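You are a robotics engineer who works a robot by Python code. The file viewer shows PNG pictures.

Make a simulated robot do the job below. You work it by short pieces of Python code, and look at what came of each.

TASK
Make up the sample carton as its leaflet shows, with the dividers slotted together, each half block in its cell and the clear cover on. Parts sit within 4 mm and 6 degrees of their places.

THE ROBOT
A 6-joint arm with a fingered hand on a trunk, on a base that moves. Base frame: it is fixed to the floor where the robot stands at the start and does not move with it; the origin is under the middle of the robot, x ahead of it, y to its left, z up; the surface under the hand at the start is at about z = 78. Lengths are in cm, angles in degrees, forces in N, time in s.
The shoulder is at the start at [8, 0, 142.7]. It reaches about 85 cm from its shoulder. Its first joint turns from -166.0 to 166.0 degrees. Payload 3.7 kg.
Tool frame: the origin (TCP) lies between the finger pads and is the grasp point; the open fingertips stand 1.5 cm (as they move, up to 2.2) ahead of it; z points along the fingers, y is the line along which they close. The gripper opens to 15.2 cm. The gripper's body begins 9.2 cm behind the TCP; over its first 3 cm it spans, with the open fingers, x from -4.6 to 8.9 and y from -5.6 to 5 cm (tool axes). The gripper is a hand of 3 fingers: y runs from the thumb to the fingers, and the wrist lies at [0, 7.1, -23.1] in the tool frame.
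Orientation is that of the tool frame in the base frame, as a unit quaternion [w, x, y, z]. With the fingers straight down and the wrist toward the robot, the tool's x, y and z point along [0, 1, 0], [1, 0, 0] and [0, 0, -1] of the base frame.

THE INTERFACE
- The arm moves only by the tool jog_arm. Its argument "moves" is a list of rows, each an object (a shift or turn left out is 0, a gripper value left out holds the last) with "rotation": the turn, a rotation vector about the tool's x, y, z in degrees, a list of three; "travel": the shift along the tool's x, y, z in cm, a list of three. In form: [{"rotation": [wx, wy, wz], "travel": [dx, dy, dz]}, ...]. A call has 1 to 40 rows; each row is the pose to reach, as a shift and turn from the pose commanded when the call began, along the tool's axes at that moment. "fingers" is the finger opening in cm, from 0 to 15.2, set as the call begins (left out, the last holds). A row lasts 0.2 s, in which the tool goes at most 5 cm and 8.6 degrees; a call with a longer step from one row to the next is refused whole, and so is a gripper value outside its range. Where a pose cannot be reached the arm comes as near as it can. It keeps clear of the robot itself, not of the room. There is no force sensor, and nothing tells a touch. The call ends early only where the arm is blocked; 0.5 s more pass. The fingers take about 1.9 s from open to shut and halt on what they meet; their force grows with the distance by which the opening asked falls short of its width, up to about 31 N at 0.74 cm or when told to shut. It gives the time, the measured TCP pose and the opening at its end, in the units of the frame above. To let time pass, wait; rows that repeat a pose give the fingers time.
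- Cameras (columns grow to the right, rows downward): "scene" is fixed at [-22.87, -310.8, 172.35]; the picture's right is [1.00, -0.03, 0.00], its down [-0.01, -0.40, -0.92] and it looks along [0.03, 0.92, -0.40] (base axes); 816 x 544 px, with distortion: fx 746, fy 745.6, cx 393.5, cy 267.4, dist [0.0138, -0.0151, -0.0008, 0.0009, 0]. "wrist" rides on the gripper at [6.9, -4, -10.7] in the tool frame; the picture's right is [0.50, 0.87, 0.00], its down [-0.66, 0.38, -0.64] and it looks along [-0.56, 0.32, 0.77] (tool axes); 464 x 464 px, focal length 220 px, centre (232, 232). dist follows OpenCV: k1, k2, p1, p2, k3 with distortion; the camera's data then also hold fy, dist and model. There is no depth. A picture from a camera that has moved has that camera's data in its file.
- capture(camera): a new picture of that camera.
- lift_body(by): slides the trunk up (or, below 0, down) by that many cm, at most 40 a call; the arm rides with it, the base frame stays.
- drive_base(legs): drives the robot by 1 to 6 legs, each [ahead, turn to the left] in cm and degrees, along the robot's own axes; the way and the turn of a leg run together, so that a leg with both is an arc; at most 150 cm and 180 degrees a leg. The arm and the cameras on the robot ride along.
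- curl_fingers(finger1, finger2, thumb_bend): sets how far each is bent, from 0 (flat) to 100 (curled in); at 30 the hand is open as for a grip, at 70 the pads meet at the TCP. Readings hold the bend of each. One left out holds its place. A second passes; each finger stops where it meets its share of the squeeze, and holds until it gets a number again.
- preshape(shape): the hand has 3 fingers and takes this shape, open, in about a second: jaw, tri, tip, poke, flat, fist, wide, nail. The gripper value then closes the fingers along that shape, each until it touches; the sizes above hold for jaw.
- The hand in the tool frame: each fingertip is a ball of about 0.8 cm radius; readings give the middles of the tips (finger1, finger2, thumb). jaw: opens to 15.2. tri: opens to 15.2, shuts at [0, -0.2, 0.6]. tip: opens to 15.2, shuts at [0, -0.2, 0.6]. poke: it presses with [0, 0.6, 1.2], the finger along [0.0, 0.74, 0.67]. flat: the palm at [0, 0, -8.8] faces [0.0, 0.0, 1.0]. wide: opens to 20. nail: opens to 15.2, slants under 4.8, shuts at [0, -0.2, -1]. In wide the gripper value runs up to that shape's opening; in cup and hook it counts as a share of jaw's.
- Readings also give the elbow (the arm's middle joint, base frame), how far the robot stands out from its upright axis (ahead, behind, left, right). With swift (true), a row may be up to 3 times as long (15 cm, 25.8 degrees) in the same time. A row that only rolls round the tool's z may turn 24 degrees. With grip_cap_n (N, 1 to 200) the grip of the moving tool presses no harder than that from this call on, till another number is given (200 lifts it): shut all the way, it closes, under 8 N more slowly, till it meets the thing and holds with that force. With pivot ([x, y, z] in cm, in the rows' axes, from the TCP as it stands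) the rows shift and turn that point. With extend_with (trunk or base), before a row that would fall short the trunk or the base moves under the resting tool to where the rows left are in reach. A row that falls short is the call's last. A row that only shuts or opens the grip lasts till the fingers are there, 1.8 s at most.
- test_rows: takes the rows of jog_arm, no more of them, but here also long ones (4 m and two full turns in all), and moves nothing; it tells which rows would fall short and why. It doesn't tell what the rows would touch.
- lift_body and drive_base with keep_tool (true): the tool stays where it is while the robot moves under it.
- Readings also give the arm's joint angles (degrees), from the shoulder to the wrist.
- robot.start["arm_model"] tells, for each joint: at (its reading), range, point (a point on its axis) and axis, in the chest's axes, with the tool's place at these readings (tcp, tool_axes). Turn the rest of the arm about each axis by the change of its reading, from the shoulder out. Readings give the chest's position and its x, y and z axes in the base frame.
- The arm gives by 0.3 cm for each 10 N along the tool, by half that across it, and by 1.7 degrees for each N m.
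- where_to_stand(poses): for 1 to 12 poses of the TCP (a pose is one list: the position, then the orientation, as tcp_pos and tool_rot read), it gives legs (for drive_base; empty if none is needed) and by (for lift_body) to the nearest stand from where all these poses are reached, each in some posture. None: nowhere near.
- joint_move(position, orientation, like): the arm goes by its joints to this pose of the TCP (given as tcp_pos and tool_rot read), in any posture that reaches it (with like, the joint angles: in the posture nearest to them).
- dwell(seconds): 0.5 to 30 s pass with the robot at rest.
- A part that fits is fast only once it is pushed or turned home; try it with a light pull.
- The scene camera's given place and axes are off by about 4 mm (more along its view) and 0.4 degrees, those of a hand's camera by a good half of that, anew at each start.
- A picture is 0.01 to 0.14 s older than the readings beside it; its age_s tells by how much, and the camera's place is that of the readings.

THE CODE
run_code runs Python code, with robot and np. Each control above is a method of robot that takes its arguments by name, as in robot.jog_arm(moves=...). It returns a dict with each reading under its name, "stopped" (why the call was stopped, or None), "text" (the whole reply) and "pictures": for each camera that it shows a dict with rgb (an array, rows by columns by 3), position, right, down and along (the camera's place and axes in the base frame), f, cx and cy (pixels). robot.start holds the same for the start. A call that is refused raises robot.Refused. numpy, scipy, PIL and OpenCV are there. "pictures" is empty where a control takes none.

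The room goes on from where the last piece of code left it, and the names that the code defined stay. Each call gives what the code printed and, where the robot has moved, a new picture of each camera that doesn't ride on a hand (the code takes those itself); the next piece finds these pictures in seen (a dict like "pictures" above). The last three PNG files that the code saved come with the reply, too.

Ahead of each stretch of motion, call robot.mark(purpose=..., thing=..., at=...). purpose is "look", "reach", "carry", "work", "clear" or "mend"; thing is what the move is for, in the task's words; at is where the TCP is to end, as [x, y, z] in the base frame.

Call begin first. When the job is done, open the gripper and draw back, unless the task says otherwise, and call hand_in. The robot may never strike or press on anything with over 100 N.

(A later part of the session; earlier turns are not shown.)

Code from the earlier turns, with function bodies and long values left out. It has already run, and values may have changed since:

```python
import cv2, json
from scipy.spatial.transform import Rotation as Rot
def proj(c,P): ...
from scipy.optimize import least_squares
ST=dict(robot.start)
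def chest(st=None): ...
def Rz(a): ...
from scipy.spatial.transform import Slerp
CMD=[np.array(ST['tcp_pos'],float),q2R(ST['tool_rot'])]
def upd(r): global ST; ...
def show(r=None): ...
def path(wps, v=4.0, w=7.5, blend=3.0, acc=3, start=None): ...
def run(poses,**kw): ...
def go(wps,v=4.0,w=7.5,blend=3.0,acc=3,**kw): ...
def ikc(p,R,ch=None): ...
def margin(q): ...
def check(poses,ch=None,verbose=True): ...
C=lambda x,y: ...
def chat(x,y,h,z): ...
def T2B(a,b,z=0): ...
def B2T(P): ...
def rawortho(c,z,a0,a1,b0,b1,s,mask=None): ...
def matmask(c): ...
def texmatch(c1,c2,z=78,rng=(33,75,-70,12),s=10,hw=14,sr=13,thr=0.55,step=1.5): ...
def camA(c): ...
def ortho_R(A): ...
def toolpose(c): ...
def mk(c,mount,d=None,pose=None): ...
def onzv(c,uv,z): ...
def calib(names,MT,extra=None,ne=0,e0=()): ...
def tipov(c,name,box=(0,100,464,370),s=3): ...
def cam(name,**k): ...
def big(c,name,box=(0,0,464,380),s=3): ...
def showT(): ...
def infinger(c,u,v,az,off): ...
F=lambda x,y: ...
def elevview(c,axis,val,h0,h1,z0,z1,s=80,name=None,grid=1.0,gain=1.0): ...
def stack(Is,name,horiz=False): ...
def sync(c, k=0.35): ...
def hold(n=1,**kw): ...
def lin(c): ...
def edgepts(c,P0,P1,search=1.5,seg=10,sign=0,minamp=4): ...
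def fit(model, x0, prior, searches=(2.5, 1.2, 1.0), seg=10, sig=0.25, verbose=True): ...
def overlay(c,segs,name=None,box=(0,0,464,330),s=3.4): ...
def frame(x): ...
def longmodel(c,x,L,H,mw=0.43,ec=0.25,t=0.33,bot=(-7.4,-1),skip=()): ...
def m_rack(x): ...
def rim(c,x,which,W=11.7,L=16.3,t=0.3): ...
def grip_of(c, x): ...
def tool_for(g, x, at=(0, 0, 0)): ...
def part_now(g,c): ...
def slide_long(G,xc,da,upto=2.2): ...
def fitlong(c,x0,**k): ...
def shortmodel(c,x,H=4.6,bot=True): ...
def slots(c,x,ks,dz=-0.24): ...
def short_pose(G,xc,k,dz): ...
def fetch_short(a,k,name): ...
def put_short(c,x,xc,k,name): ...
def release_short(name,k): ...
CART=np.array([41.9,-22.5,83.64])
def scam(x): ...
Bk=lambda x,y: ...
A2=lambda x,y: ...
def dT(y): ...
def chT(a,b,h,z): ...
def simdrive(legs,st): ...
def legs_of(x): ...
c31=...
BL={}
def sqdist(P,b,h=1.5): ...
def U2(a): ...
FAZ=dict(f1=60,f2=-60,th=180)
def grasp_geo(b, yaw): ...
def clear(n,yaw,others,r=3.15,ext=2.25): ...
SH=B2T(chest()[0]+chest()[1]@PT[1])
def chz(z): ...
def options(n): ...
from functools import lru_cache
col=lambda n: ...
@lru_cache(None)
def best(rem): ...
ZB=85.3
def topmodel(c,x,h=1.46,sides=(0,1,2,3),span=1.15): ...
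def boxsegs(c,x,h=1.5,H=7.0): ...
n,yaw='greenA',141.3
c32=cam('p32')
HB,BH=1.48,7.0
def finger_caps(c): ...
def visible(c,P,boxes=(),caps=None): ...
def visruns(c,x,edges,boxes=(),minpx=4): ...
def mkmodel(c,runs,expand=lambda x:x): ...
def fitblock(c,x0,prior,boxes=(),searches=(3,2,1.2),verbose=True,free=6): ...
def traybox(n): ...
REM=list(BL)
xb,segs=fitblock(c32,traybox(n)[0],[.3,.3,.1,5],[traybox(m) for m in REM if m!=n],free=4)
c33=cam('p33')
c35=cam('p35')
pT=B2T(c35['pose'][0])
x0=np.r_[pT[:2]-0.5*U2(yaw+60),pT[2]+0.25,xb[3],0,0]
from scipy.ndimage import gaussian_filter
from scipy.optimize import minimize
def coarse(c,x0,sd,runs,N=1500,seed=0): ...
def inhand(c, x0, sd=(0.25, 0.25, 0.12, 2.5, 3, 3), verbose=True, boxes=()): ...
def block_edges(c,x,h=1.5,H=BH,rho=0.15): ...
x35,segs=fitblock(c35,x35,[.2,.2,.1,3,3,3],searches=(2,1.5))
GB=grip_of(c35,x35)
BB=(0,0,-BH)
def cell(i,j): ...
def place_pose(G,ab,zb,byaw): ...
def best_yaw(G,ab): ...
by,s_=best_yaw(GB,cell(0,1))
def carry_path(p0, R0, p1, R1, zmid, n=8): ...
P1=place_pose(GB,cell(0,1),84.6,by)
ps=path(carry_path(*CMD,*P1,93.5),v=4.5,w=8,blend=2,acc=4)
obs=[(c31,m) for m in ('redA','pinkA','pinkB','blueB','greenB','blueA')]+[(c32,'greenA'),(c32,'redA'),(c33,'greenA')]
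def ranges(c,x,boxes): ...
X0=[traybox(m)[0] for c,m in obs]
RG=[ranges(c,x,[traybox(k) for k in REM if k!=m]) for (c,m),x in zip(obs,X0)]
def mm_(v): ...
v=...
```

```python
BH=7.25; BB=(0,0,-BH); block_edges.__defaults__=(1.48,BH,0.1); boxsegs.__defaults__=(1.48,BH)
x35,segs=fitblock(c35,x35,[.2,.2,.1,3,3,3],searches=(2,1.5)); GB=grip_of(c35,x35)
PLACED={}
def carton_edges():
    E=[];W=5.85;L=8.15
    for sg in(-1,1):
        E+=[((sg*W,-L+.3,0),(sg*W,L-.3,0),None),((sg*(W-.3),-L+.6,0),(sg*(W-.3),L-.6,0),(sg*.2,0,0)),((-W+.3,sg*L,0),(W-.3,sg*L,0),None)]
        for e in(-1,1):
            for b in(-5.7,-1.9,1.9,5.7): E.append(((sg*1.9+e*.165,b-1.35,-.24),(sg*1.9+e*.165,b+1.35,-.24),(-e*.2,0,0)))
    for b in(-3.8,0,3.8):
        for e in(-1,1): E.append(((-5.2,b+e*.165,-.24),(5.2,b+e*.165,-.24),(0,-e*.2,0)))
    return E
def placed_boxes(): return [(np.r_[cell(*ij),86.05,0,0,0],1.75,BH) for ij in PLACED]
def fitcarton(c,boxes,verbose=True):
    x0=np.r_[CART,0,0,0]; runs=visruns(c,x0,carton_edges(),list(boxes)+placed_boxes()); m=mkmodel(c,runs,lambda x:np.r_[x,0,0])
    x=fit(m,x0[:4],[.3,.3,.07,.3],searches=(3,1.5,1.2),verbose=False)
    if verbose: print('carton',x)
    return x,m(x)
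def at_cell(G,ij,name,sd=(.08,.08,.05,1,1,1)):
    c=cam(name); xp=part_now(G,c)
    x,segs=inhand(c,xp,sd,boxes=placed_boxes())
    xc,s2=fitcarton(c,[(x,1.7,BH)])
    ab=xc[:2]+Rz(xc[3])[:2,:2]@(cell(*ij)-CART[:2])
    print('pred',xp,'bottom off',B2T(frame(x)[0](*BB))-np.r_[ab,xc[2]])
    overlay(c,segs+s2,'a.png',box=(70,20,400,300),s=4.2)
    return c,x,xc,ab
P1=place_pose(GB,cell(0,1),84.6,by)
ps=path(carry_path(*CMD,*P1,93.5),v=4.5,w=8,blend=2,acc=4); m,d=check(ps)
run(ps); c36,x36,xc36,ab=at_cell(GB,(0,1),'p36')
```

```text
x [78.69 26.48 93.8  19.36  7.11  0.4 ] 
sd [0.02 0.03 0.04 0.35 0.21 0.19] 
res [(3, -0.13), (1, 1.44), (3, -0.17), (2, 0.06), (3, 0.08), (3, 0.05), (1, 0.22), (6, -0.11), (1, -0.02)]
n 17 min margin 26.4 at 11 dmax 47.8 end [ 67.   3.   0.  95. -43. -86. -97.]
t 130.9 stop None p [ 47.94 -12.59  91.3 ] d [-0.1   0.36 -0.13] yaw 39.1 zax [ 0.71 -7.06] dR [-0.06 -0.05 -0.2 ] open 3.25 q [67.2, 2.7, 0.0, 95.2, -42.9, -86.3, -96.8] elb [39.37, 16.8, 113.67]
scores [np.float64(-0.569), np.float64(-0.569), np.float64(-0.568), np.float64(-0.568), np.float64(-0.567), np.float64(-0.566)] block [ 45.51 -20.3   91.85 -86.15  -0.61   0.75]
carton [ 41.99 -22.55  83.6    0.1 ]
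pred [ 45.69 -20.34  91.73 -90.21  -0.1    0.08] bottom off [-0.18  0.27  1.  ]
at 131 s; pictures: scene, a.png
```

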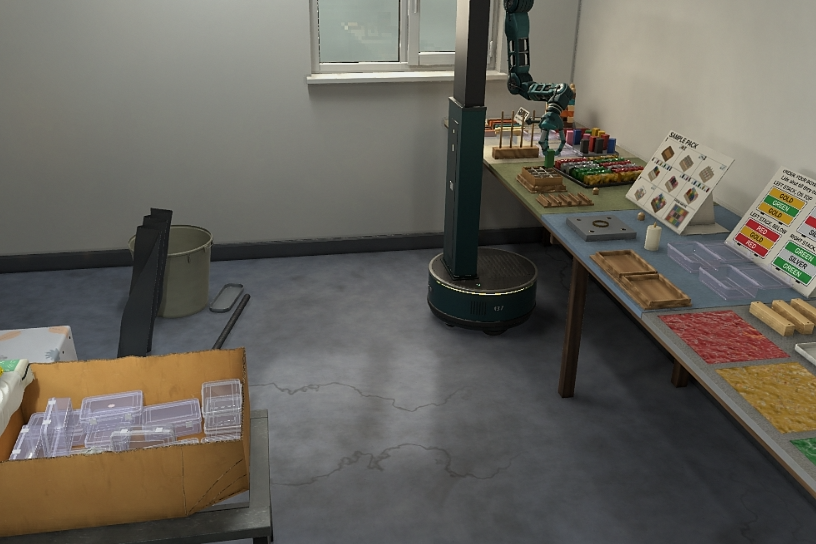

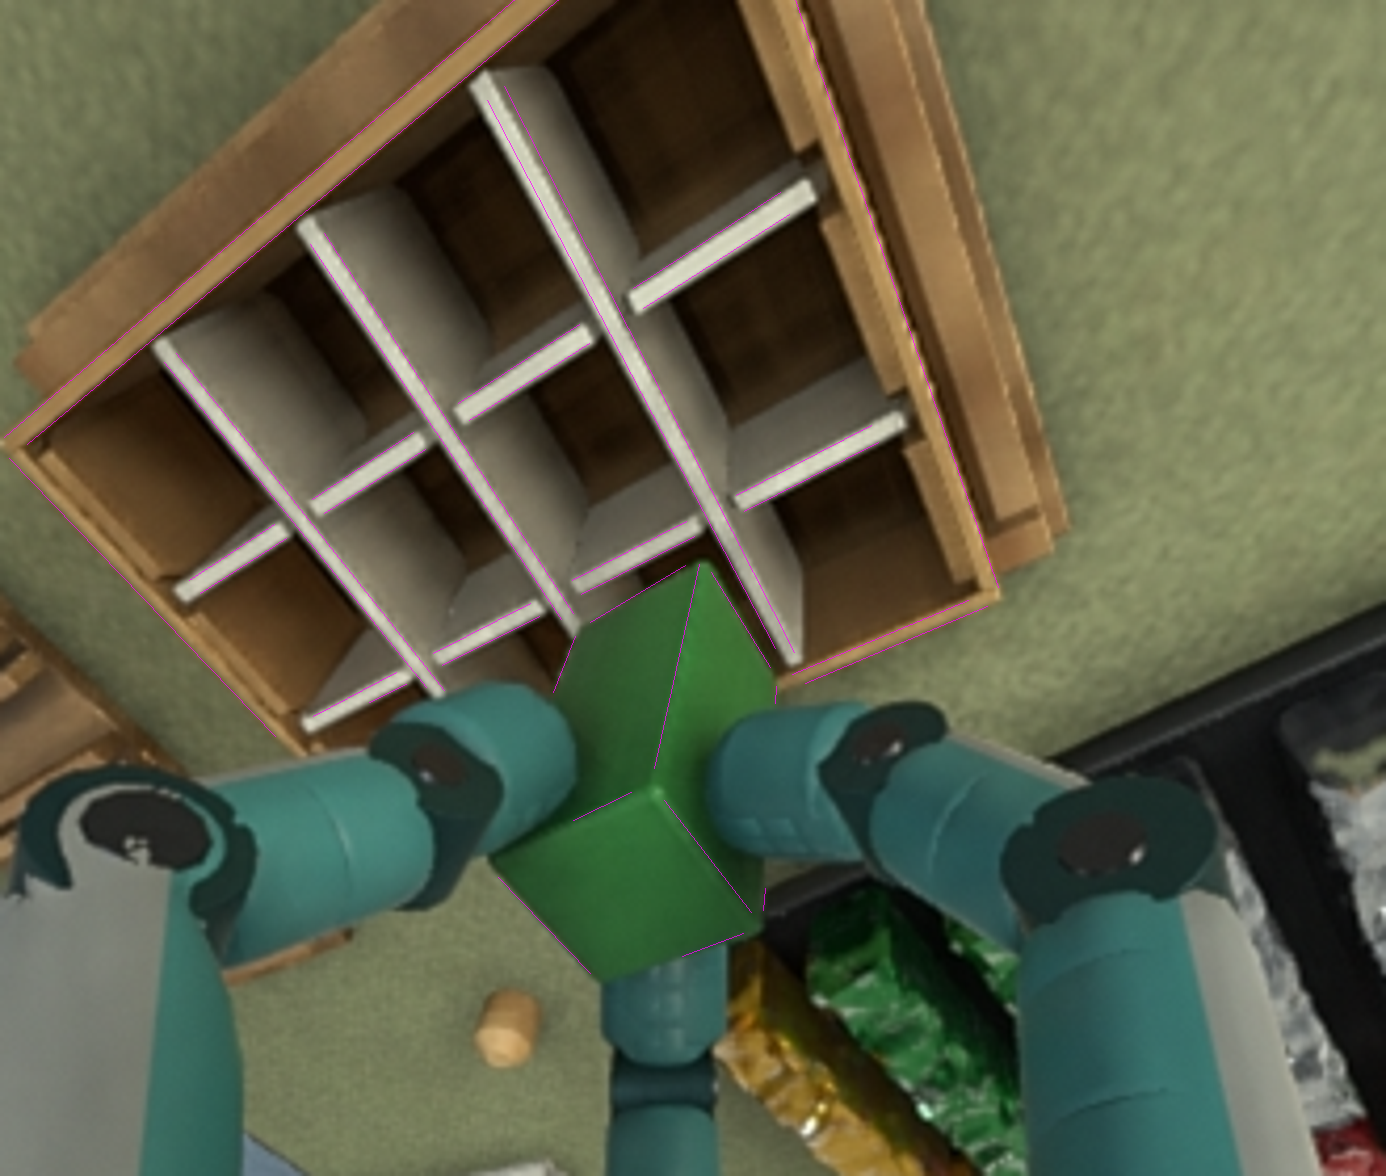

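```python
def block_edges(c,x,h=1.48,H=BH,rho=0.1):
    F,R=frame(x); ol=R.T@(c['position']-F(0,0,0)); E=[]; Z=np.array([0,0,1.]); cen=np.array([0,0,-H/2])
    ext=lambda n:H/2 if abs(n[2])>.5 else h
    ns=[np.r_[U2(90*k),0] for k in range(4)]
    pairs=[(n,Z) for n in ns]+[(n,-Z) for n in ns]+[(ns[k],ns[(k+1)%4]) for k in range(4)]
    for n1,n2 in pairs:
        f1=(ol-cen)@n1-ext(n1); f2=(ol-cen)@n2-ext(n2)
        if max(f1,f2)<0.8 or 0<min(f1,f2)<1.2: continue
        t=np.cross(n1,n2); m=cen+n1*(ext(n1)-rho)+n2*(ext(n2)-rho)
        if min(f1,f2)>0: nn=(n1+n2)/np.sqrt(2); w_=0.35
        else:
            nn=np.cross(t,ol-m); nn/=np.linalg.norm(nn); nn*=np.sign(nn@(n1+n2)); w_=1
        L=ext(t)-0.25; E.append((m+rho*nn-t*L,m+rho*nn+t*L,w_))
    return E
def fitblock(c,x0,prior,boxes=(),searches=(3,2,1.2),verbose=True,free=6,xprior=None):
    x=np.array(x0,float); xp=x.copy() if xprior is None else np.array(xprior,float); prior=np.array(list(prior)+[1e-3]*(6-len(prior)),float)
    # outline edges count fully and may run in front of the far finger
    for sr in searches:
        runs=visruns(c,x,block_edges(c,x),boxes,minpx=3); m=mkmodel(c,[(A,B,None) for A,B,_ in runs]); Wt=[r[2] for r in runs]
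        E=[edgepts(c,P0,P1,sr,6,0) for _,P0,P1,_ in m(x)]
        def res(x,split=False):
            r=[]
            for (c_,P0,P1,_),e,w_ in zip(m(x),E,Wt):
                a,b=proj(c,[P0,P1]); t=(b-a)/np.linalg.norm(b-a); r.append((e-a)@np.array([-t[1],t[0]])*(1 if split else w_))
            return r if split else np.r_[np.concatenate(r)/0.3,(x-xp)/prior]
        s=least_squares(res,x,loss='soft_l1'); x=s.x
    if verbose: print('x',x,'sd',np.sqrt(np.diag(np.linalg.inv(s.jac.T@s.jac))),'\n res',[(len(r),w_,round(float(r.mean()),2)) for r,w_ in zip(res(x,True),Wt) if len(r)])
    return x,m(x)
xa,sa=fitblock(c35,x35,[.2,.2,.1,3,3,3],searches=(2,1.5,1.2)); print(part_now(grip_of(c35,xa),c36))
xb_,sb=fitblock(c36,x36,[.2,.2,.1,3,3,3],searches=(2,1.5,1.2))
stack([overlay(c35,sa,box=(170,140,270,270),s=8),overlay(c36,sb,box=(170,140,270,270),s=8)],'a.png',True)
print(B2T(frame(xb_)[0](*BB))-np.r_[ab,xc36[2]])
```

```text
x [78.7  26.5  93.76 19.83  7.15  0.5 ] sd [0.01 0.04 0.04 0.47 0.21 0.27] 
 res [(5, 1, -0.08), (2, 1, 0.55), (5, 0.35, -0.25), (3, 0.35, 0.23), (4, 1, 0.11), (4, 1, 0.05), (2, 1, 0.13), (8, 0.35, -0.53), (2, 1, -0.09)]
[ 45.7  -20.37  91.7  -89.74  -0.06   0.12]
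x [ 45.49 -20.28  91.89 -87.06  -0.63   0.86] sd [0.04 0.03 0.04 0.5  0.21 0.25] 
 res [(5, 1, 0.11), (3, 1, -0.36), (6, 0.35, 0.03), (3, 0.35, 0.12), (4, 1, 0.22), (4, 1, -0.18), (1, 1, 0.32), (1, 1, -0.04), (8, 0.35, 0.77), (2, 1, 0.74)]
[-0.18  0.29  1.04]
at 131 s; pictures: a.png
```

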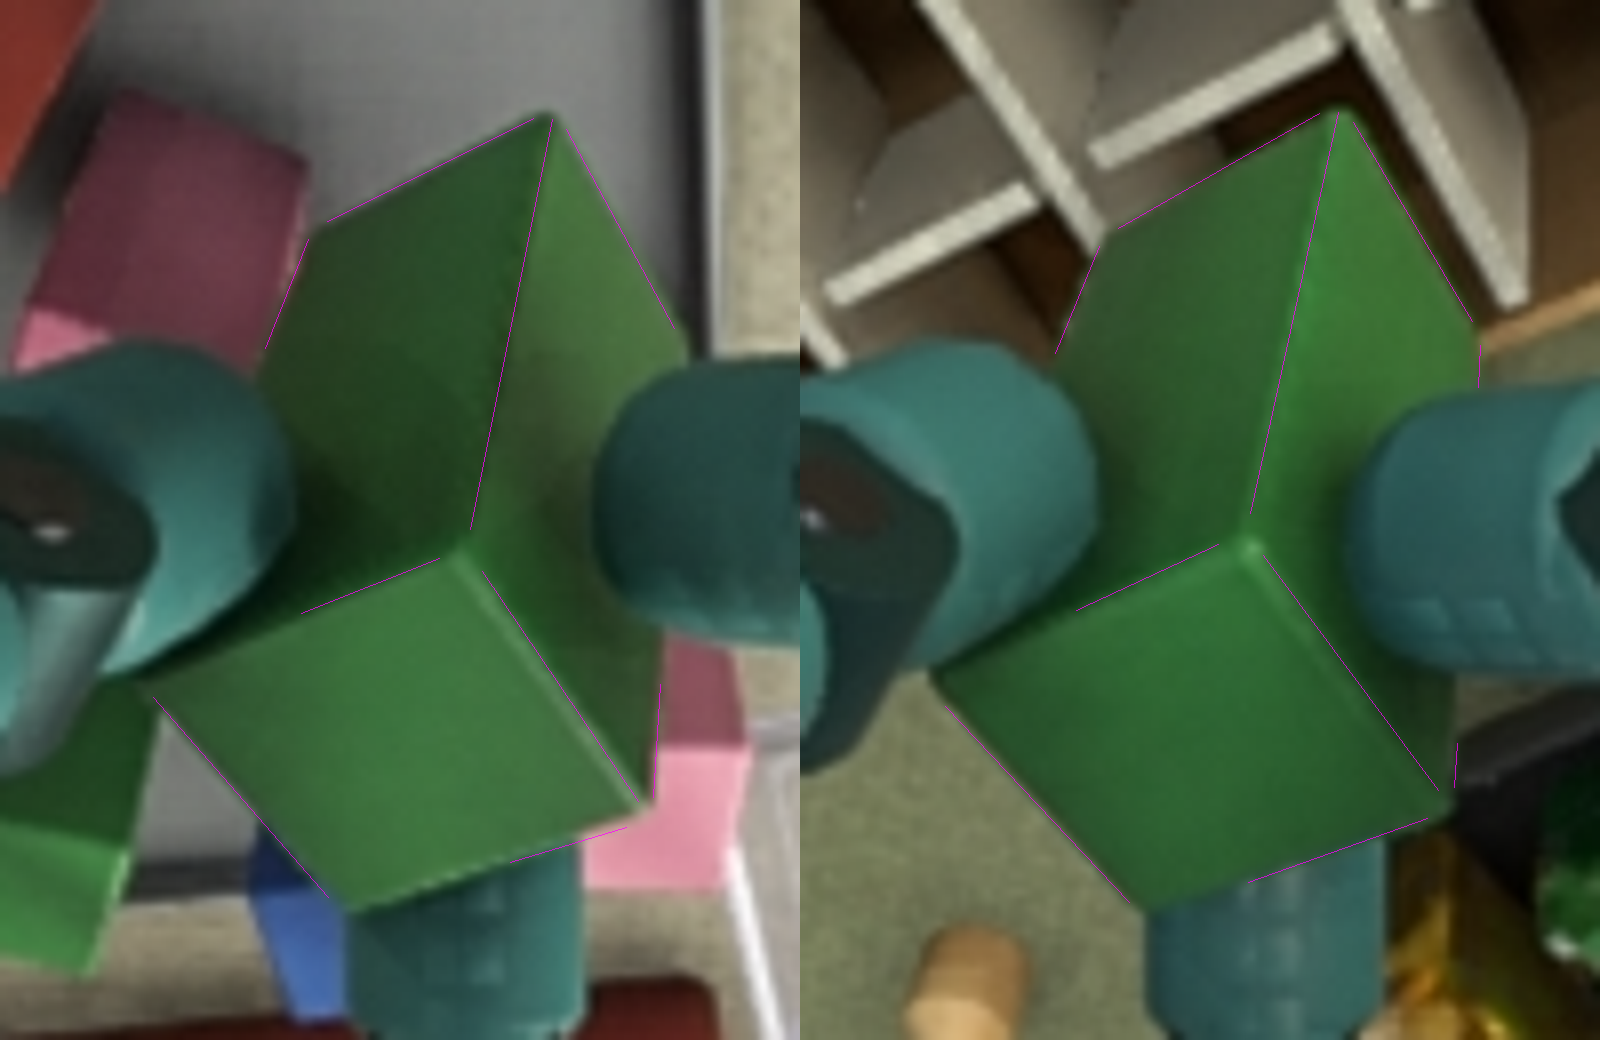

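```python
def insert(c,x,xc,ab,zb,name):
    G=grip_of(c,x); sync(c,1); byaw=90*round(x[3]/90)+xc[3]; dz=xc[2]-83.64
    go([place_pose(G,ab,83.9+dz,byaw),place_pose(G,ab,zb+dz,byaw)],v=1.0,w=3,blend=0.25); showT()
    c2=cam(name); xp=part_now(G,c2)
    overlay(c2,boxsegs(c2,xp),'b.png',box=(110,70,360,300),s=4.5); print('pred',xp)
    return c2
c37=insert(c36,(xb_+part_now(grip_of(c35,xa),c36)*0.5)/1.5,xc36,ab,78.85,'p37')
```

```text
t 133.8 stop None p [ 48.21 -13.02  85.74] d [-0.07 -0.04  0.19] yaw 37.3 zax [-0.28 -6.51] dR [0.26 0.12 0.02] open 3.25 q [66.7, 5.5, 0.0, 79.3, -44.5, -79.1, -86.6] elb [40.29, 15.62, 114.04]
T meas [ 45.72 -20.08  85.74] cmd [ 45.8  -20.06  85.55] tips [[45.7, -18.43, 85.3], [47.73, -21.4, 85.3], [43.72, -21.28, 85.29]] bend [67.0, 62.0, 61.0]
pred [ 45.65 -20.67  86.21 -89.84   0.29  -0.09]
at 134 s; pictures: scene, b.png
```

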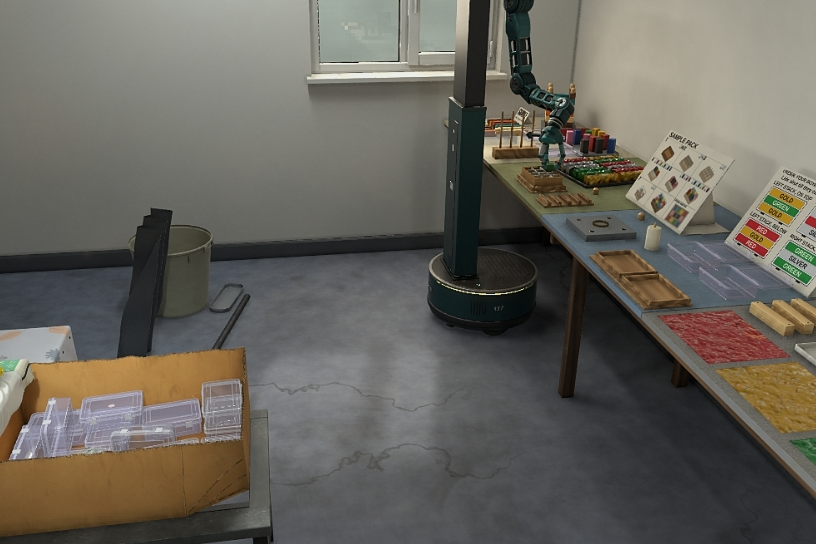

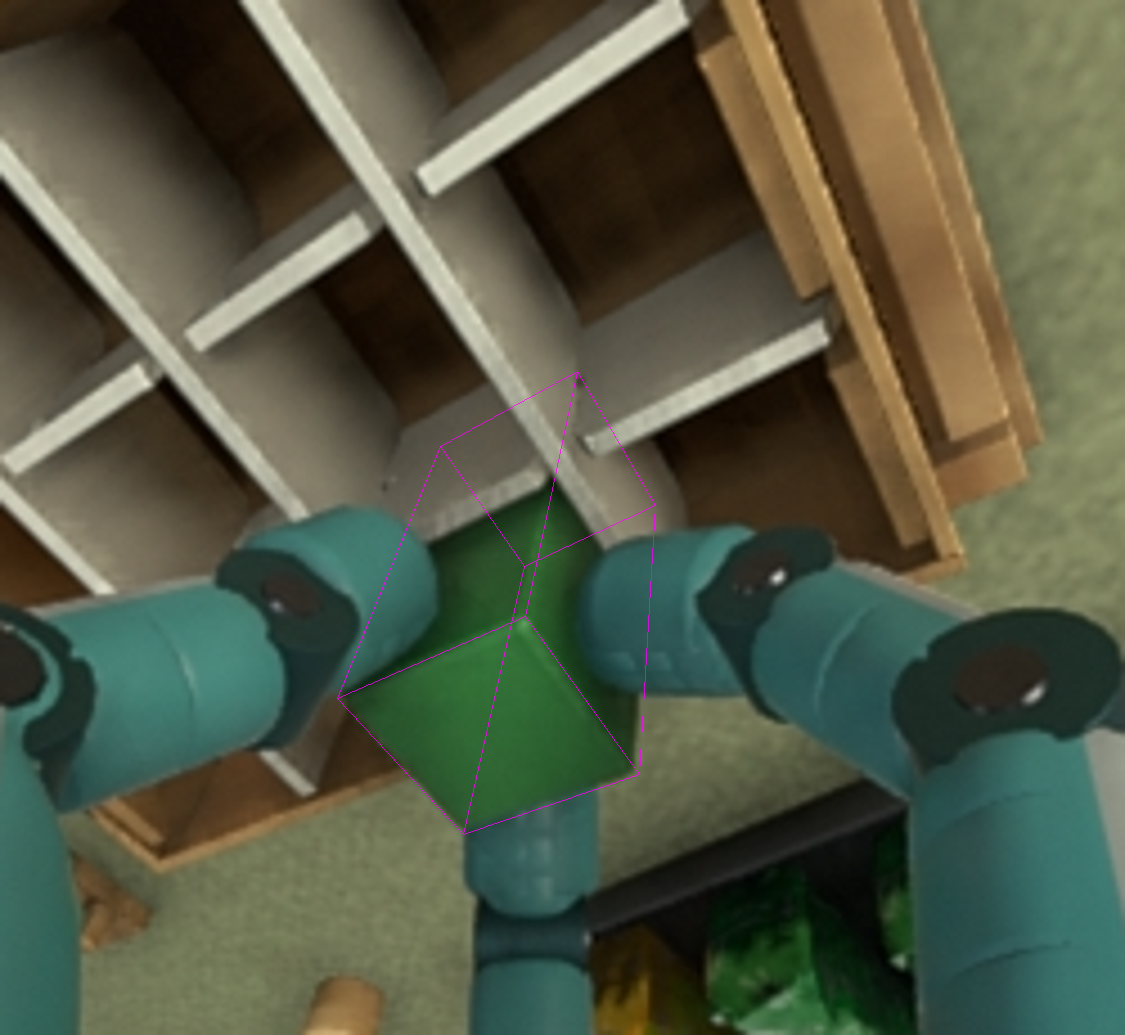

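```python
OFF=-0.15
PLACED[(0,1)]='greenA'; REM.remove('greenA')
for k,(c_,m) in enumerate(obs):
    if c_ is c31: BL[m]=BL[m]+v[3+3*k:6+3*k]
def options(n,dys=(-5,0,5)):
    b=BL[n]; az=np.degrees(np.arctan2(b[1]-SH[1],b[0]-SH[0])); out=[]
    for k in range(0,9):
      for dy in dys:
        yaw=b[2]+30*k+dy
        if not 70<yaw-az<168: continue
        for z in np.arange(147.6,126,-1):
            q,d=ikc(T2B(b[0],b[1],85),dT(yaw),chz(z)); q2,d2=ikc(T2B(b[0],b[1],88),dT(yaw),chz(z))
            if margin(q)>4 and d<59.5 and margin(q2)>4: out.append((yaw,z)); break
    return out
for m in REM: print(m,[(round(y),grasp_geo(BL[m],y)[0],round(z),round(float(clear(m,y,REM)),1)) for y,z in options(m,(0,))])
OPT={m:[o for o in options(m,(0,))] for m in REM}
@lru_cache(None)
def best(rem):
    if not rem: return (0,())
    k=12-len(rem); out=None
    for n in rem:
        if k<4 and (col(n) in('black','pink') or sum(col(m)==col(n) for m in rem)<2): continue
        if 4<=k<8 and col(n) not in('black','pink'): continue
        for y,z in OPT[n]:
            f=grasp_geo(BL[n],y)[0]; cl=clear(n,y,rem); cost=np.exp(-3*min(cl,1.5))+0.003*(147.6-z)+(0.02 if z<147 else 0)+dict(f1=0.003,f2=0,th=0.4)[f]
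            c2,s2=best(tuple(m for m in rem if m!=n))
            if out is None or cost+c2<out[0]: out=(cost+c2,((n,round(float(y),1),f,round(float(z),1),round(float(cl),2)),)+s2)
    return out
for s in best(tuple(REM))[1]: print(s)
```

```text
blueA [(80, 'f1', 133, -0.5), (110, 'f2', 140, -1.3), (140, 'th', 144, 0.4), (170, 'f1', 147, 1.4)]
blackA [(90, 'th', 143, -0.0), (120, 'f1', 148, -0.3), (150, 'f2', 148, -1.7)]
blackB [(88, 'th', 148, 0.8), (118, 'f1', 148, 1.9), (148, 'f2', 148, 1.6)]
redA [(97, 'th', 144, -2.1), (127, 'f1', 148, -1.4), (157, 'f2', 148, -1.4)]
redB [(108, 'th', 135, 0.8), (138, 'f1', 141, -0.2), (168, 'f2', 145, 0.5)]
pinkA [(115, 'f2', 147, -1.7), (145, 'th', 148, -0.4), (175, 'f1', 148, 1.1)]
pinkB [(106, 'f1', 147, -1.0), (136, 'f2', 148, 1.0), (166, 'th', 148, 0.2)]
blueB [(122, 'f1', 143, -0.8), (152, 'f2', 148, -1.7), (182, 'th', 148, -0.9)]
greenB [(122, 'f2', 139, -0.5), (152, 'th', 144, -0.8), (182, 'f1', 147, -0.2)]
yellowA [(129, 'f2', 133, -0.3), (159, 'th', 139, -1.0)]
yellowB [(139, 'f1', 131, -0.5), (169, 'f2', 137, -0.6)]
('yellowA', 129.0, 'f2', 132.6, -0.28)
('redB', 167.6, 'f2', 144.6, 0.93)
('blueA', 169.8, 'f1', 146.6, 1.54)
('blackB', 148.2, 'f2', 147.6, 1.59)
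('pinkA', 175.4, 'f1', 147.6, 1.09)
('pinkB', 135.7, 'f2', 147.6, 0.98)
('blackA', 89.8, 'th', 142.6, -0.02)
('redA', 156.6, 'f2', 147.6, 5.15)
('greenB', 152.3, 'th', 143.6, 1.44)
('blueB', 152.1, 'f2', 147.6, 4.46)
('yellowB', 169.5, 'f2', 136.6, 9.0)
at 134 s; pictures: none, as the robot has not moved
```

```python
def release(name=None,op=4.7):
    robot.mark(purpose='clear',thing='half block',at=list(CMD[0]+[0,0,3]))
    p,R=CMD
    run([(p+[0,0,0.03],R),(p+[0,0,0.1],R),(p+[0,0,0.3],R)],fingers=op)
def to_block(n,yaw,trunk=None,op=4.7,zh=88.2):
    f,t=grasp_geo(BL[n],yaw); z0=chest()[0][2]; dzb=0 if trunk is None else min(0,trunk-z0)
    robot.mark(purpose='reach',thing=col(n)+' half block',at=list(T2B(*t,85.05)))
    p0=CMD[0].copy(); p0[2]=max(90.0,p0[2]+1.5); zt=zh-dzb
    wp=[(p0,CMD[1])]+carry_path(p0,CMD[1],T2B(*t,max(zt,91)),dT(yaw),92)
    if zt<91: wp.append((T2B(*t,zt),dT(yaw)))
    ps=path(wp,v=4.6,w=8,blend=2,acc=3); m,d=check(ps); assert m>1.5 and d<60.2
    run(ps,fingers=op)
    if dzb<0:
        r=upd(robot.lift_body(by=float(dzb))); CMD[0]=CMD[0]+[0,0,dzb]; show()
    c=cam('h_'+n)
    x,segs=fitblock(c,traybox(n)[0],[.3,.3,.06,3],[traybox(m) for m in REM if m!=n],verbose=False)
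    print('block',x[:4],'was',BL[n],'tcp',B2T(c['pose'][0]))
    overlay(c,segs,'b.png',box=(110,90,360,300),s=4.5)
    return c,x
release()
c,x=to_block('redB',167.6,144.5)
```

```text
t 136.2 stop None p [ 48.13 -12.88  85.98] d [-0.15  0.1   0.13] yaw 37.3 zax [-0.28 -6.51] dR [0.26 0.12 0.02] open 4.67 q [66.7, 5.4, 0.0, 80.0, -44.4, -79.5, -87.1] elb [40.29, 15.62, 114.04]
n 21 min margin 29.3 at 20 dmax 57.4 end [ -15.   32.    0.   52.  -23.  -50. -143.]
t 141.0 stop None p [86.02 39.92 91.71] d [-0.27  0.05  0.42] yaw 176.4 zax [-0.16  0.17] dR [0.17 0.16 0.15] open 4.67 q [-14.9, 31.5, 0.0, 53.7, -22.6, -50.8, -143.3] elb [55.61, 30.07, 120.14]
t 142.0 stop None p [86.03 39.8  88.42] d [-0.26 -0.07  0.22] yaw 176.4 zax [-0.16  0.17] dR [0.17 0.16 0.15] open 4.67 q [-14.9, 31.5, 0.0, 53.5, -22.7, -50.7, -143.2] elb [55.52, 29.76, 117.24]
block [91.28 26.3  85.25 18.16] was [91.33 26.38 17.64] tcp [90.96 26.37 88.45]
at 142 s; pictures: scene, b.png
```

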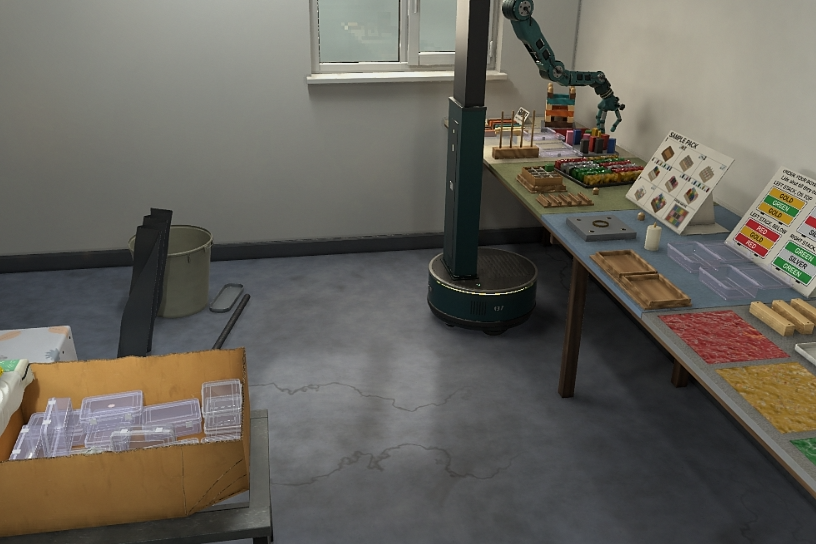

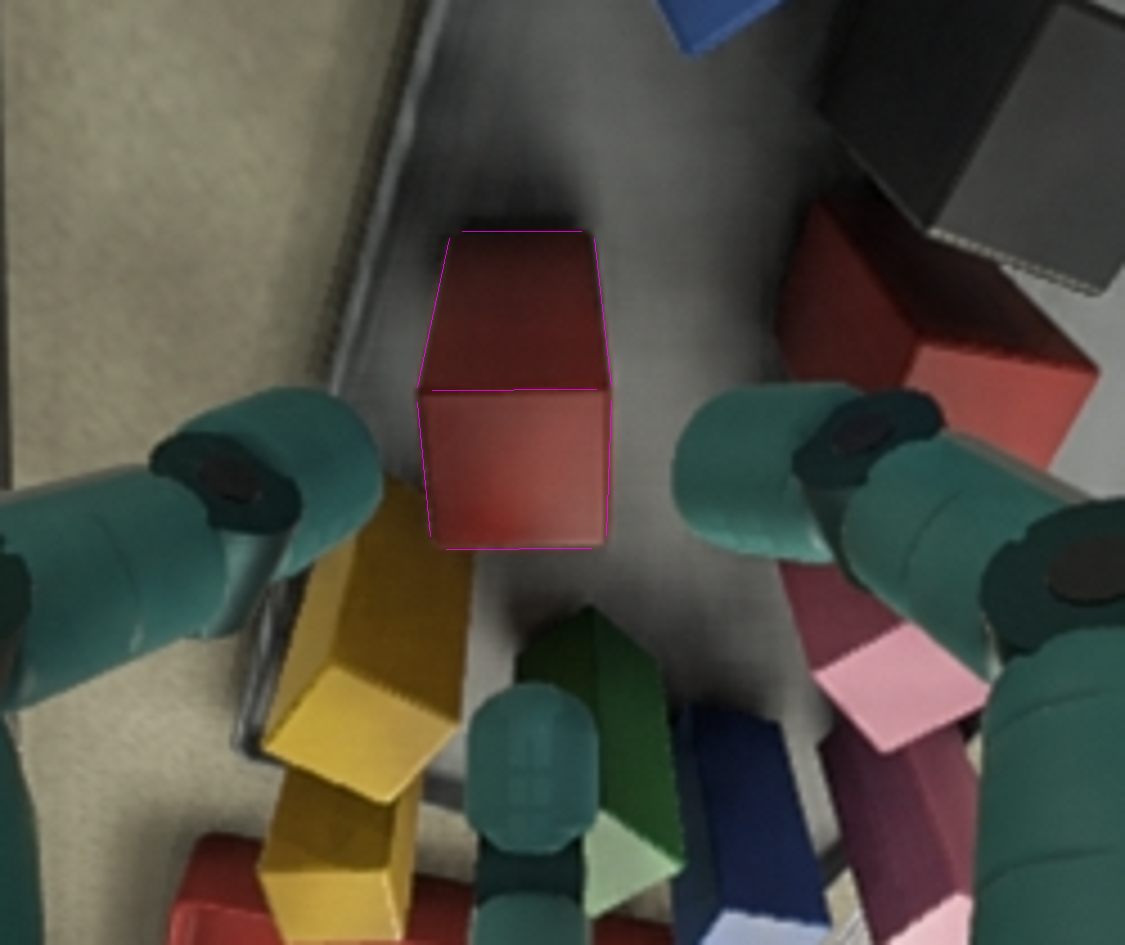

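```python
def grab(n,c,x,yaw,close=2.4,off=None,depth=0.25,side=0.0,name='g'):
    yaw=yaw+x[3]-BL[n][2]; BL[n]=np.array([x[0],x[1],x[3]]); f,t=grasp_geo(BL[n],yaw); sync(c,0.5)
    A=U2(yaw+FAZ[f]); z=(x[2]+ZB-0.03)/2-depth; t=t+side*np.array([-A[1],A[0]])
    td=t if off is None else t-(off-OFF)*A
    ps=path([(T2B(*td,z+2),dT(yaw)),(T2B(*td,z),dT(yaw))],v=1.2,blend=0.8); m,d=check(ps); assert m>1 and d<60.3
    run(ps)
    if off is None: hold(1,fingers=close,grip_cap_n=10)
    else: run([(T2B(*t,z),dT(yaw))]*2,fingers=close,grip_cap_n=10)
    showT(); print(ST['fingertips'])
    c2=cam(name+'_'+n); overlay(c2,boxsegs(c2,x),'a.png',box=(130,110,340,290),s=5)
    return c2
xg=x.copy(); cg=grab('redB',c,x,167.6)
```

```text
n 5 min margin 28.8 at 0 dmax 59.3 end [ -15.   35.    0.   39.  -27.  -40. -138.]
t 143.5 stop None p [86.38 40.06 84.94] d [ 0.13  0.27 -0.07] yaw 176.8 zax [-0.08  0.08] dR [0.08 0.08 0.04] open 4.67 q [-14.8, 35.8, 0.0, 37.5, -27.2, -39.9, -136.9] elb [57.48, 30.65, 118.88]
t 144.6 stop None p [86.39 40.05 84.94] d [ 0.14  0.26 -0.07] yaw 176.8 zax [-0.08  0.08] dR [0.08 0.08 0.04] open 3.51 q [-14.8, 35.7, 0.0, 37.6, -27.2, -39.9, -136.9] elb [57.48, 30.65, 118.88]
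T meas [91.41 26.68 84.94] cmd [91.23 26.44 85.01] tips [[89.67, 24.72, 84.31], [90.76, 28.77, 84.45], [93.85, 26.21, 84.34]] bend [60.0, 63.0, 61.0]
[[2.28, 1.3, 0.63], [-1.91, 1.06, 0.49], [-0.04, -2.49, 0.6]]
at 145 s; pictures: scene, a.png
```

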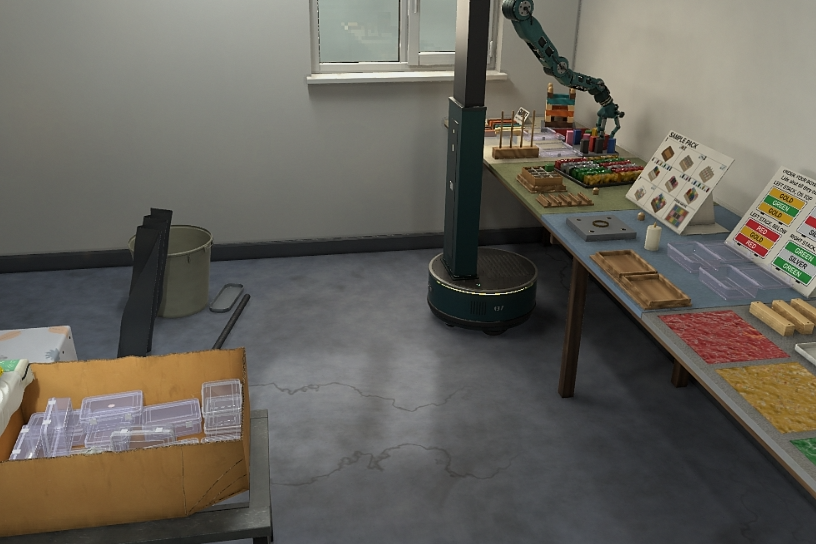

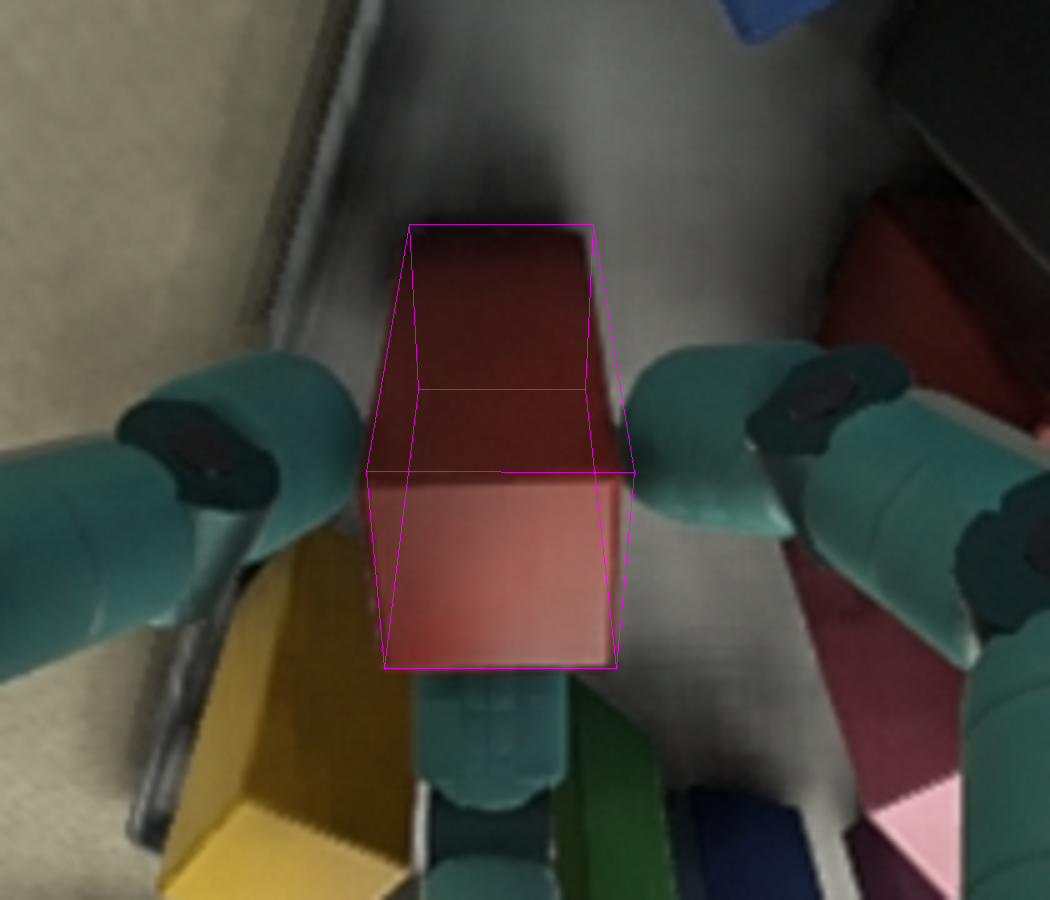

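```python
def lift_block(n,x,cg,h=8.6):
    G0=grip_of(cg,x)
    go([(CMD[0]+[0,0,h],CMD[1])],v=2.6); print(ST['fingertips'])
    c=cam('l_'+n); xp=part_now(G0,c); x2,segs=inhand(c,xp,(.15,.2,.1,2,2,2)); print('pred',xp)
    overlay(c,segs,'b.png',box=(130,110,340,290),s=5)
    return c,x2,xp
def to_cell(G,ij,name):
    by,s_=best_yaw(G,cell(*ij)); P1=place_pose(G,cell(*ij),84.5,by)
    if PLACED:
        P2=place_pose(G,cell(*ij),87.3,by); wp=carry_path(*CMD,*P2,94.3)+[P1]
    else: wp=carry_path(*CMD,*P1,93.5)
    ps=path(wp,v=4.5,w=8,blend=1.0,acc=4); m,d=check(ps); assert m>2 and d<60.2
    return ps
robot.mark(purpose='carry',thing='red half block',at=list(T2B(*cell(0,3),85.8)))
cl,xl,xp=lift_block('redB',xg,cg)
```

```text
t 146.1 stop None p [86.25 40.03 93.62] d [-0.    0.24  0.01] yaw 176.8 zax [0. 0.] dR [0.   0.   0.04] open 3.29 q [-14.9, 30.6, 0.0, 66.4, -19.5, -61.7, -148.9] elb [55.25, 29.43, 117.01]
[[2.18, 1.28, 0.61], [-1.64, 0.99, 0.43], [0.05, -2.28, 0.6]]
scores [np.float64(-0.766), np.float64(-0.766), np.float64(-0.766), np.float64(-0.765), np.float64(-0.765), np.float64(-0.765)] block [91.23 26.59 93.75 20.31  0.07  0.3 ]
pred [91.25 26.31 93.89 18.12 -0.02 -0.05]
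at 146 s; pictures: scene, b.png
```

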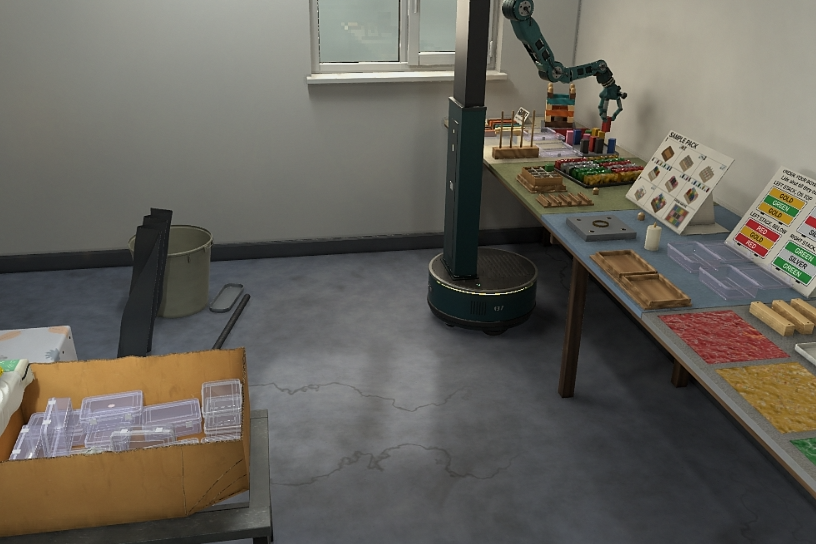

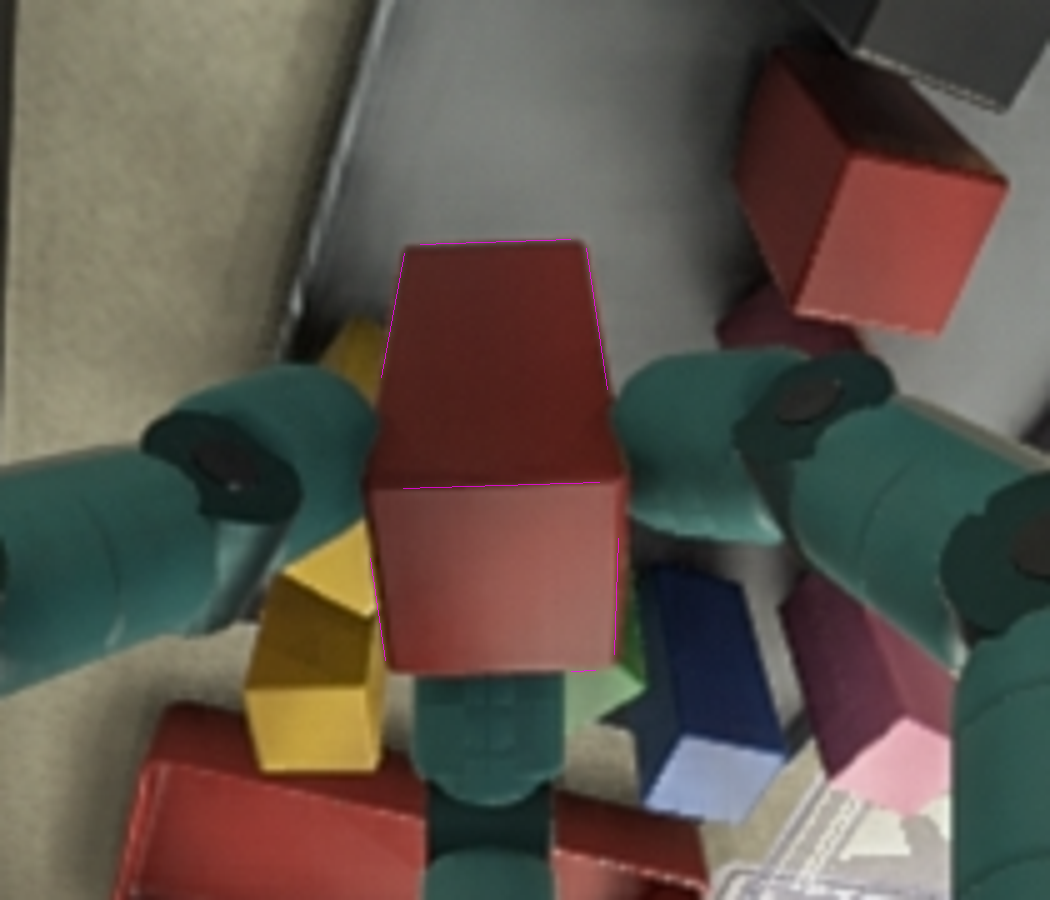

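```python
GB=grip_of(cl,xl); sync(cl,0.5)
run(to_cell(GB,(0,3),'')); cc,xx,xc_,ab=at_cell(GB,(0,3),'c_redB')
```

```text
n 21 min margin 23.0 at 0 dmax 54.2 end [  75.   16.    0.   85.  -30.  -74. -132.]
t 150.8 stop None p [ 49.31 -20.97  91.66] d [-0.05  0.13  0.08] yaw 66.5 zax [-0.29 -0.29] dR [-0.21  0.03  0.  ] open 3.27 q [75.4, 16.1, 0.0, 85.7, -29.6, -74.2, -131.6] elb [41.63, 9.54, 112.55]
scores [np.float64(-0.724), np.float64(-0.724), np.float64(-0.724), np.float64(-0.724), np.float64(-0.724), np.float64(-0.724)] block [ 45.39 -28.16  92.   -90.05  -0.07   0.51]
carton [ 41.9  -22.55  83.63   0.04]
pred [ 45.63 -28.15  91.78 -89.99  -0.15   0.02] bottom off [-0.24  0.08  1.12]
at 151 s; pictures: scene, a.png
```

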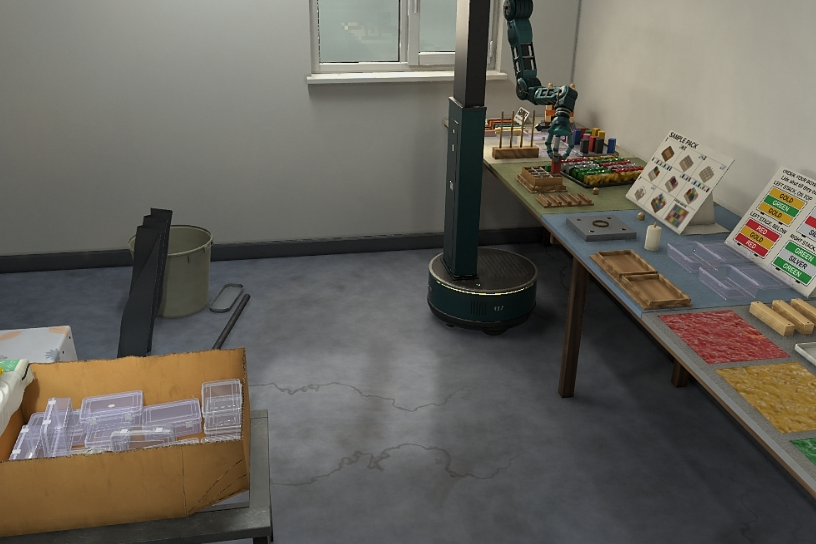

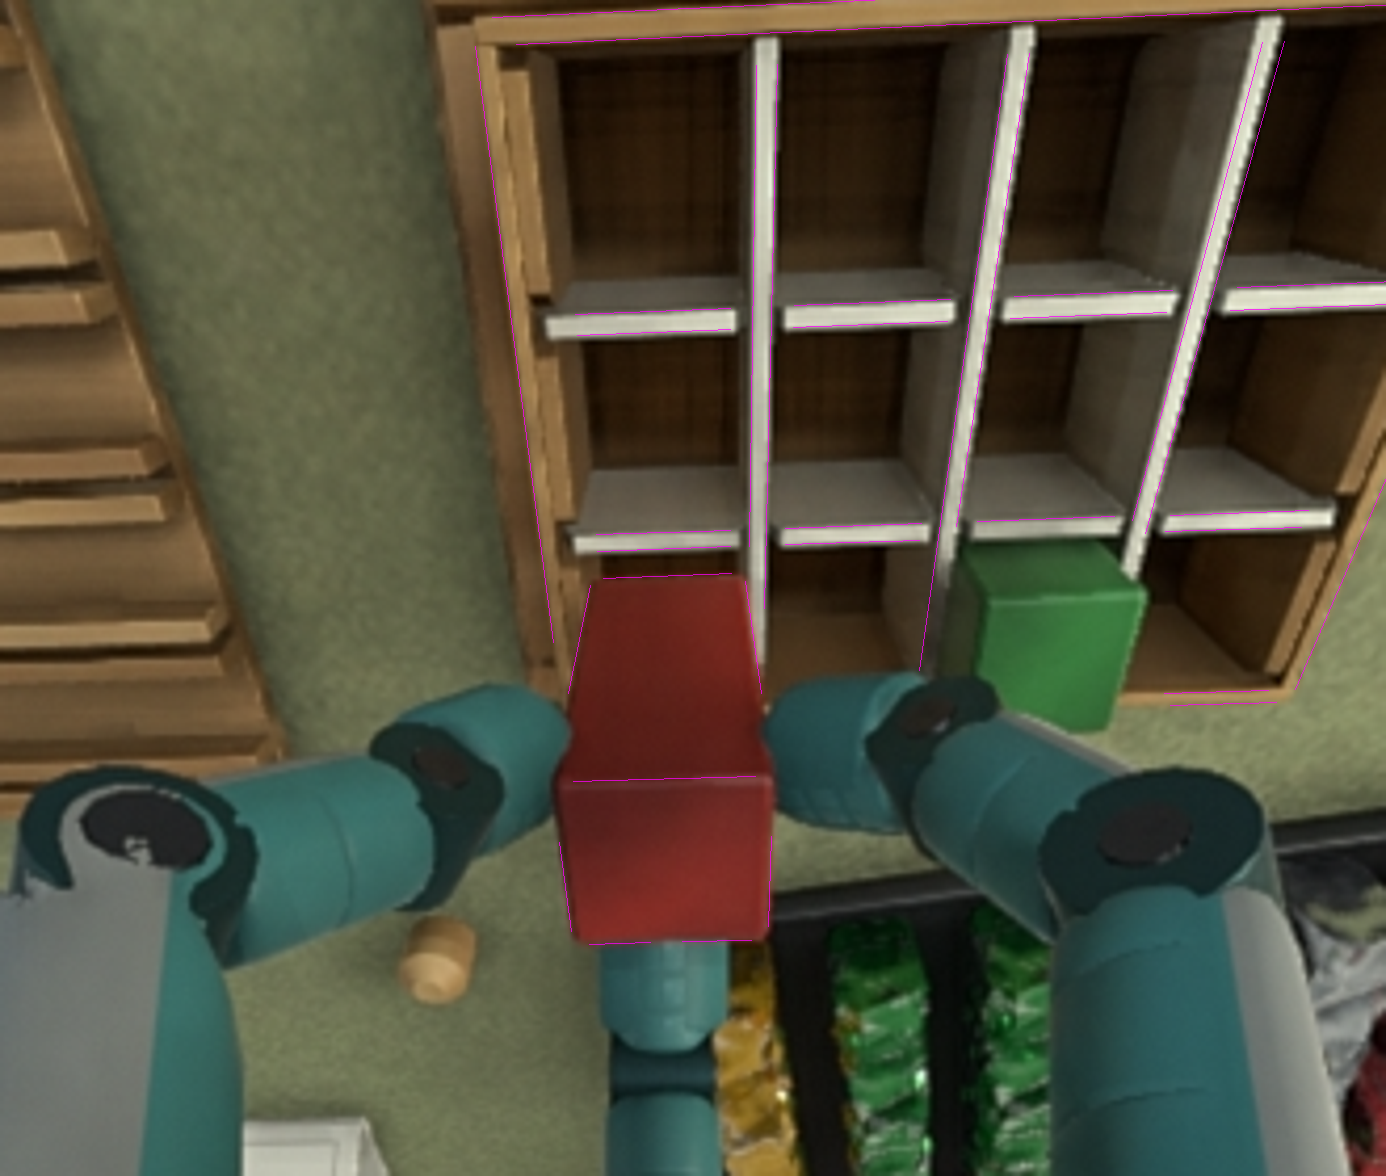

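```python
c2=insert(cc,0.7*xx+0.3*part_now(GB,cc),xc_,ab,78.95,'i_redB')
```

```text
t 152.9 stop None p [ 49.53 -21.04  85.72] d [-0.    0.08 -0.15] yaw 66.3 zax [-0.65 -0.33] dR [-0.15  0.06 -0.19] open 3.26 q [74.8, 16.9, 0.0, 71.8, -33.0, -63.4, -123.8] elb [41.88, 9.42, 112.95]
T meas [ 45.83 -28.21  85.72] cmd [ 45.82 -28.29  85.87] tips [[44.62, -26.11, 85.16], [47.82, -28.27, 85.19], [44.56, -30.11, 85.14]] bend [62.0, 65.0, 61.0]
pred [ 45.68 -28.25  86.08 -90.09  -0.1   -0.06]
at 153 s; pictures: scene, b.png
```

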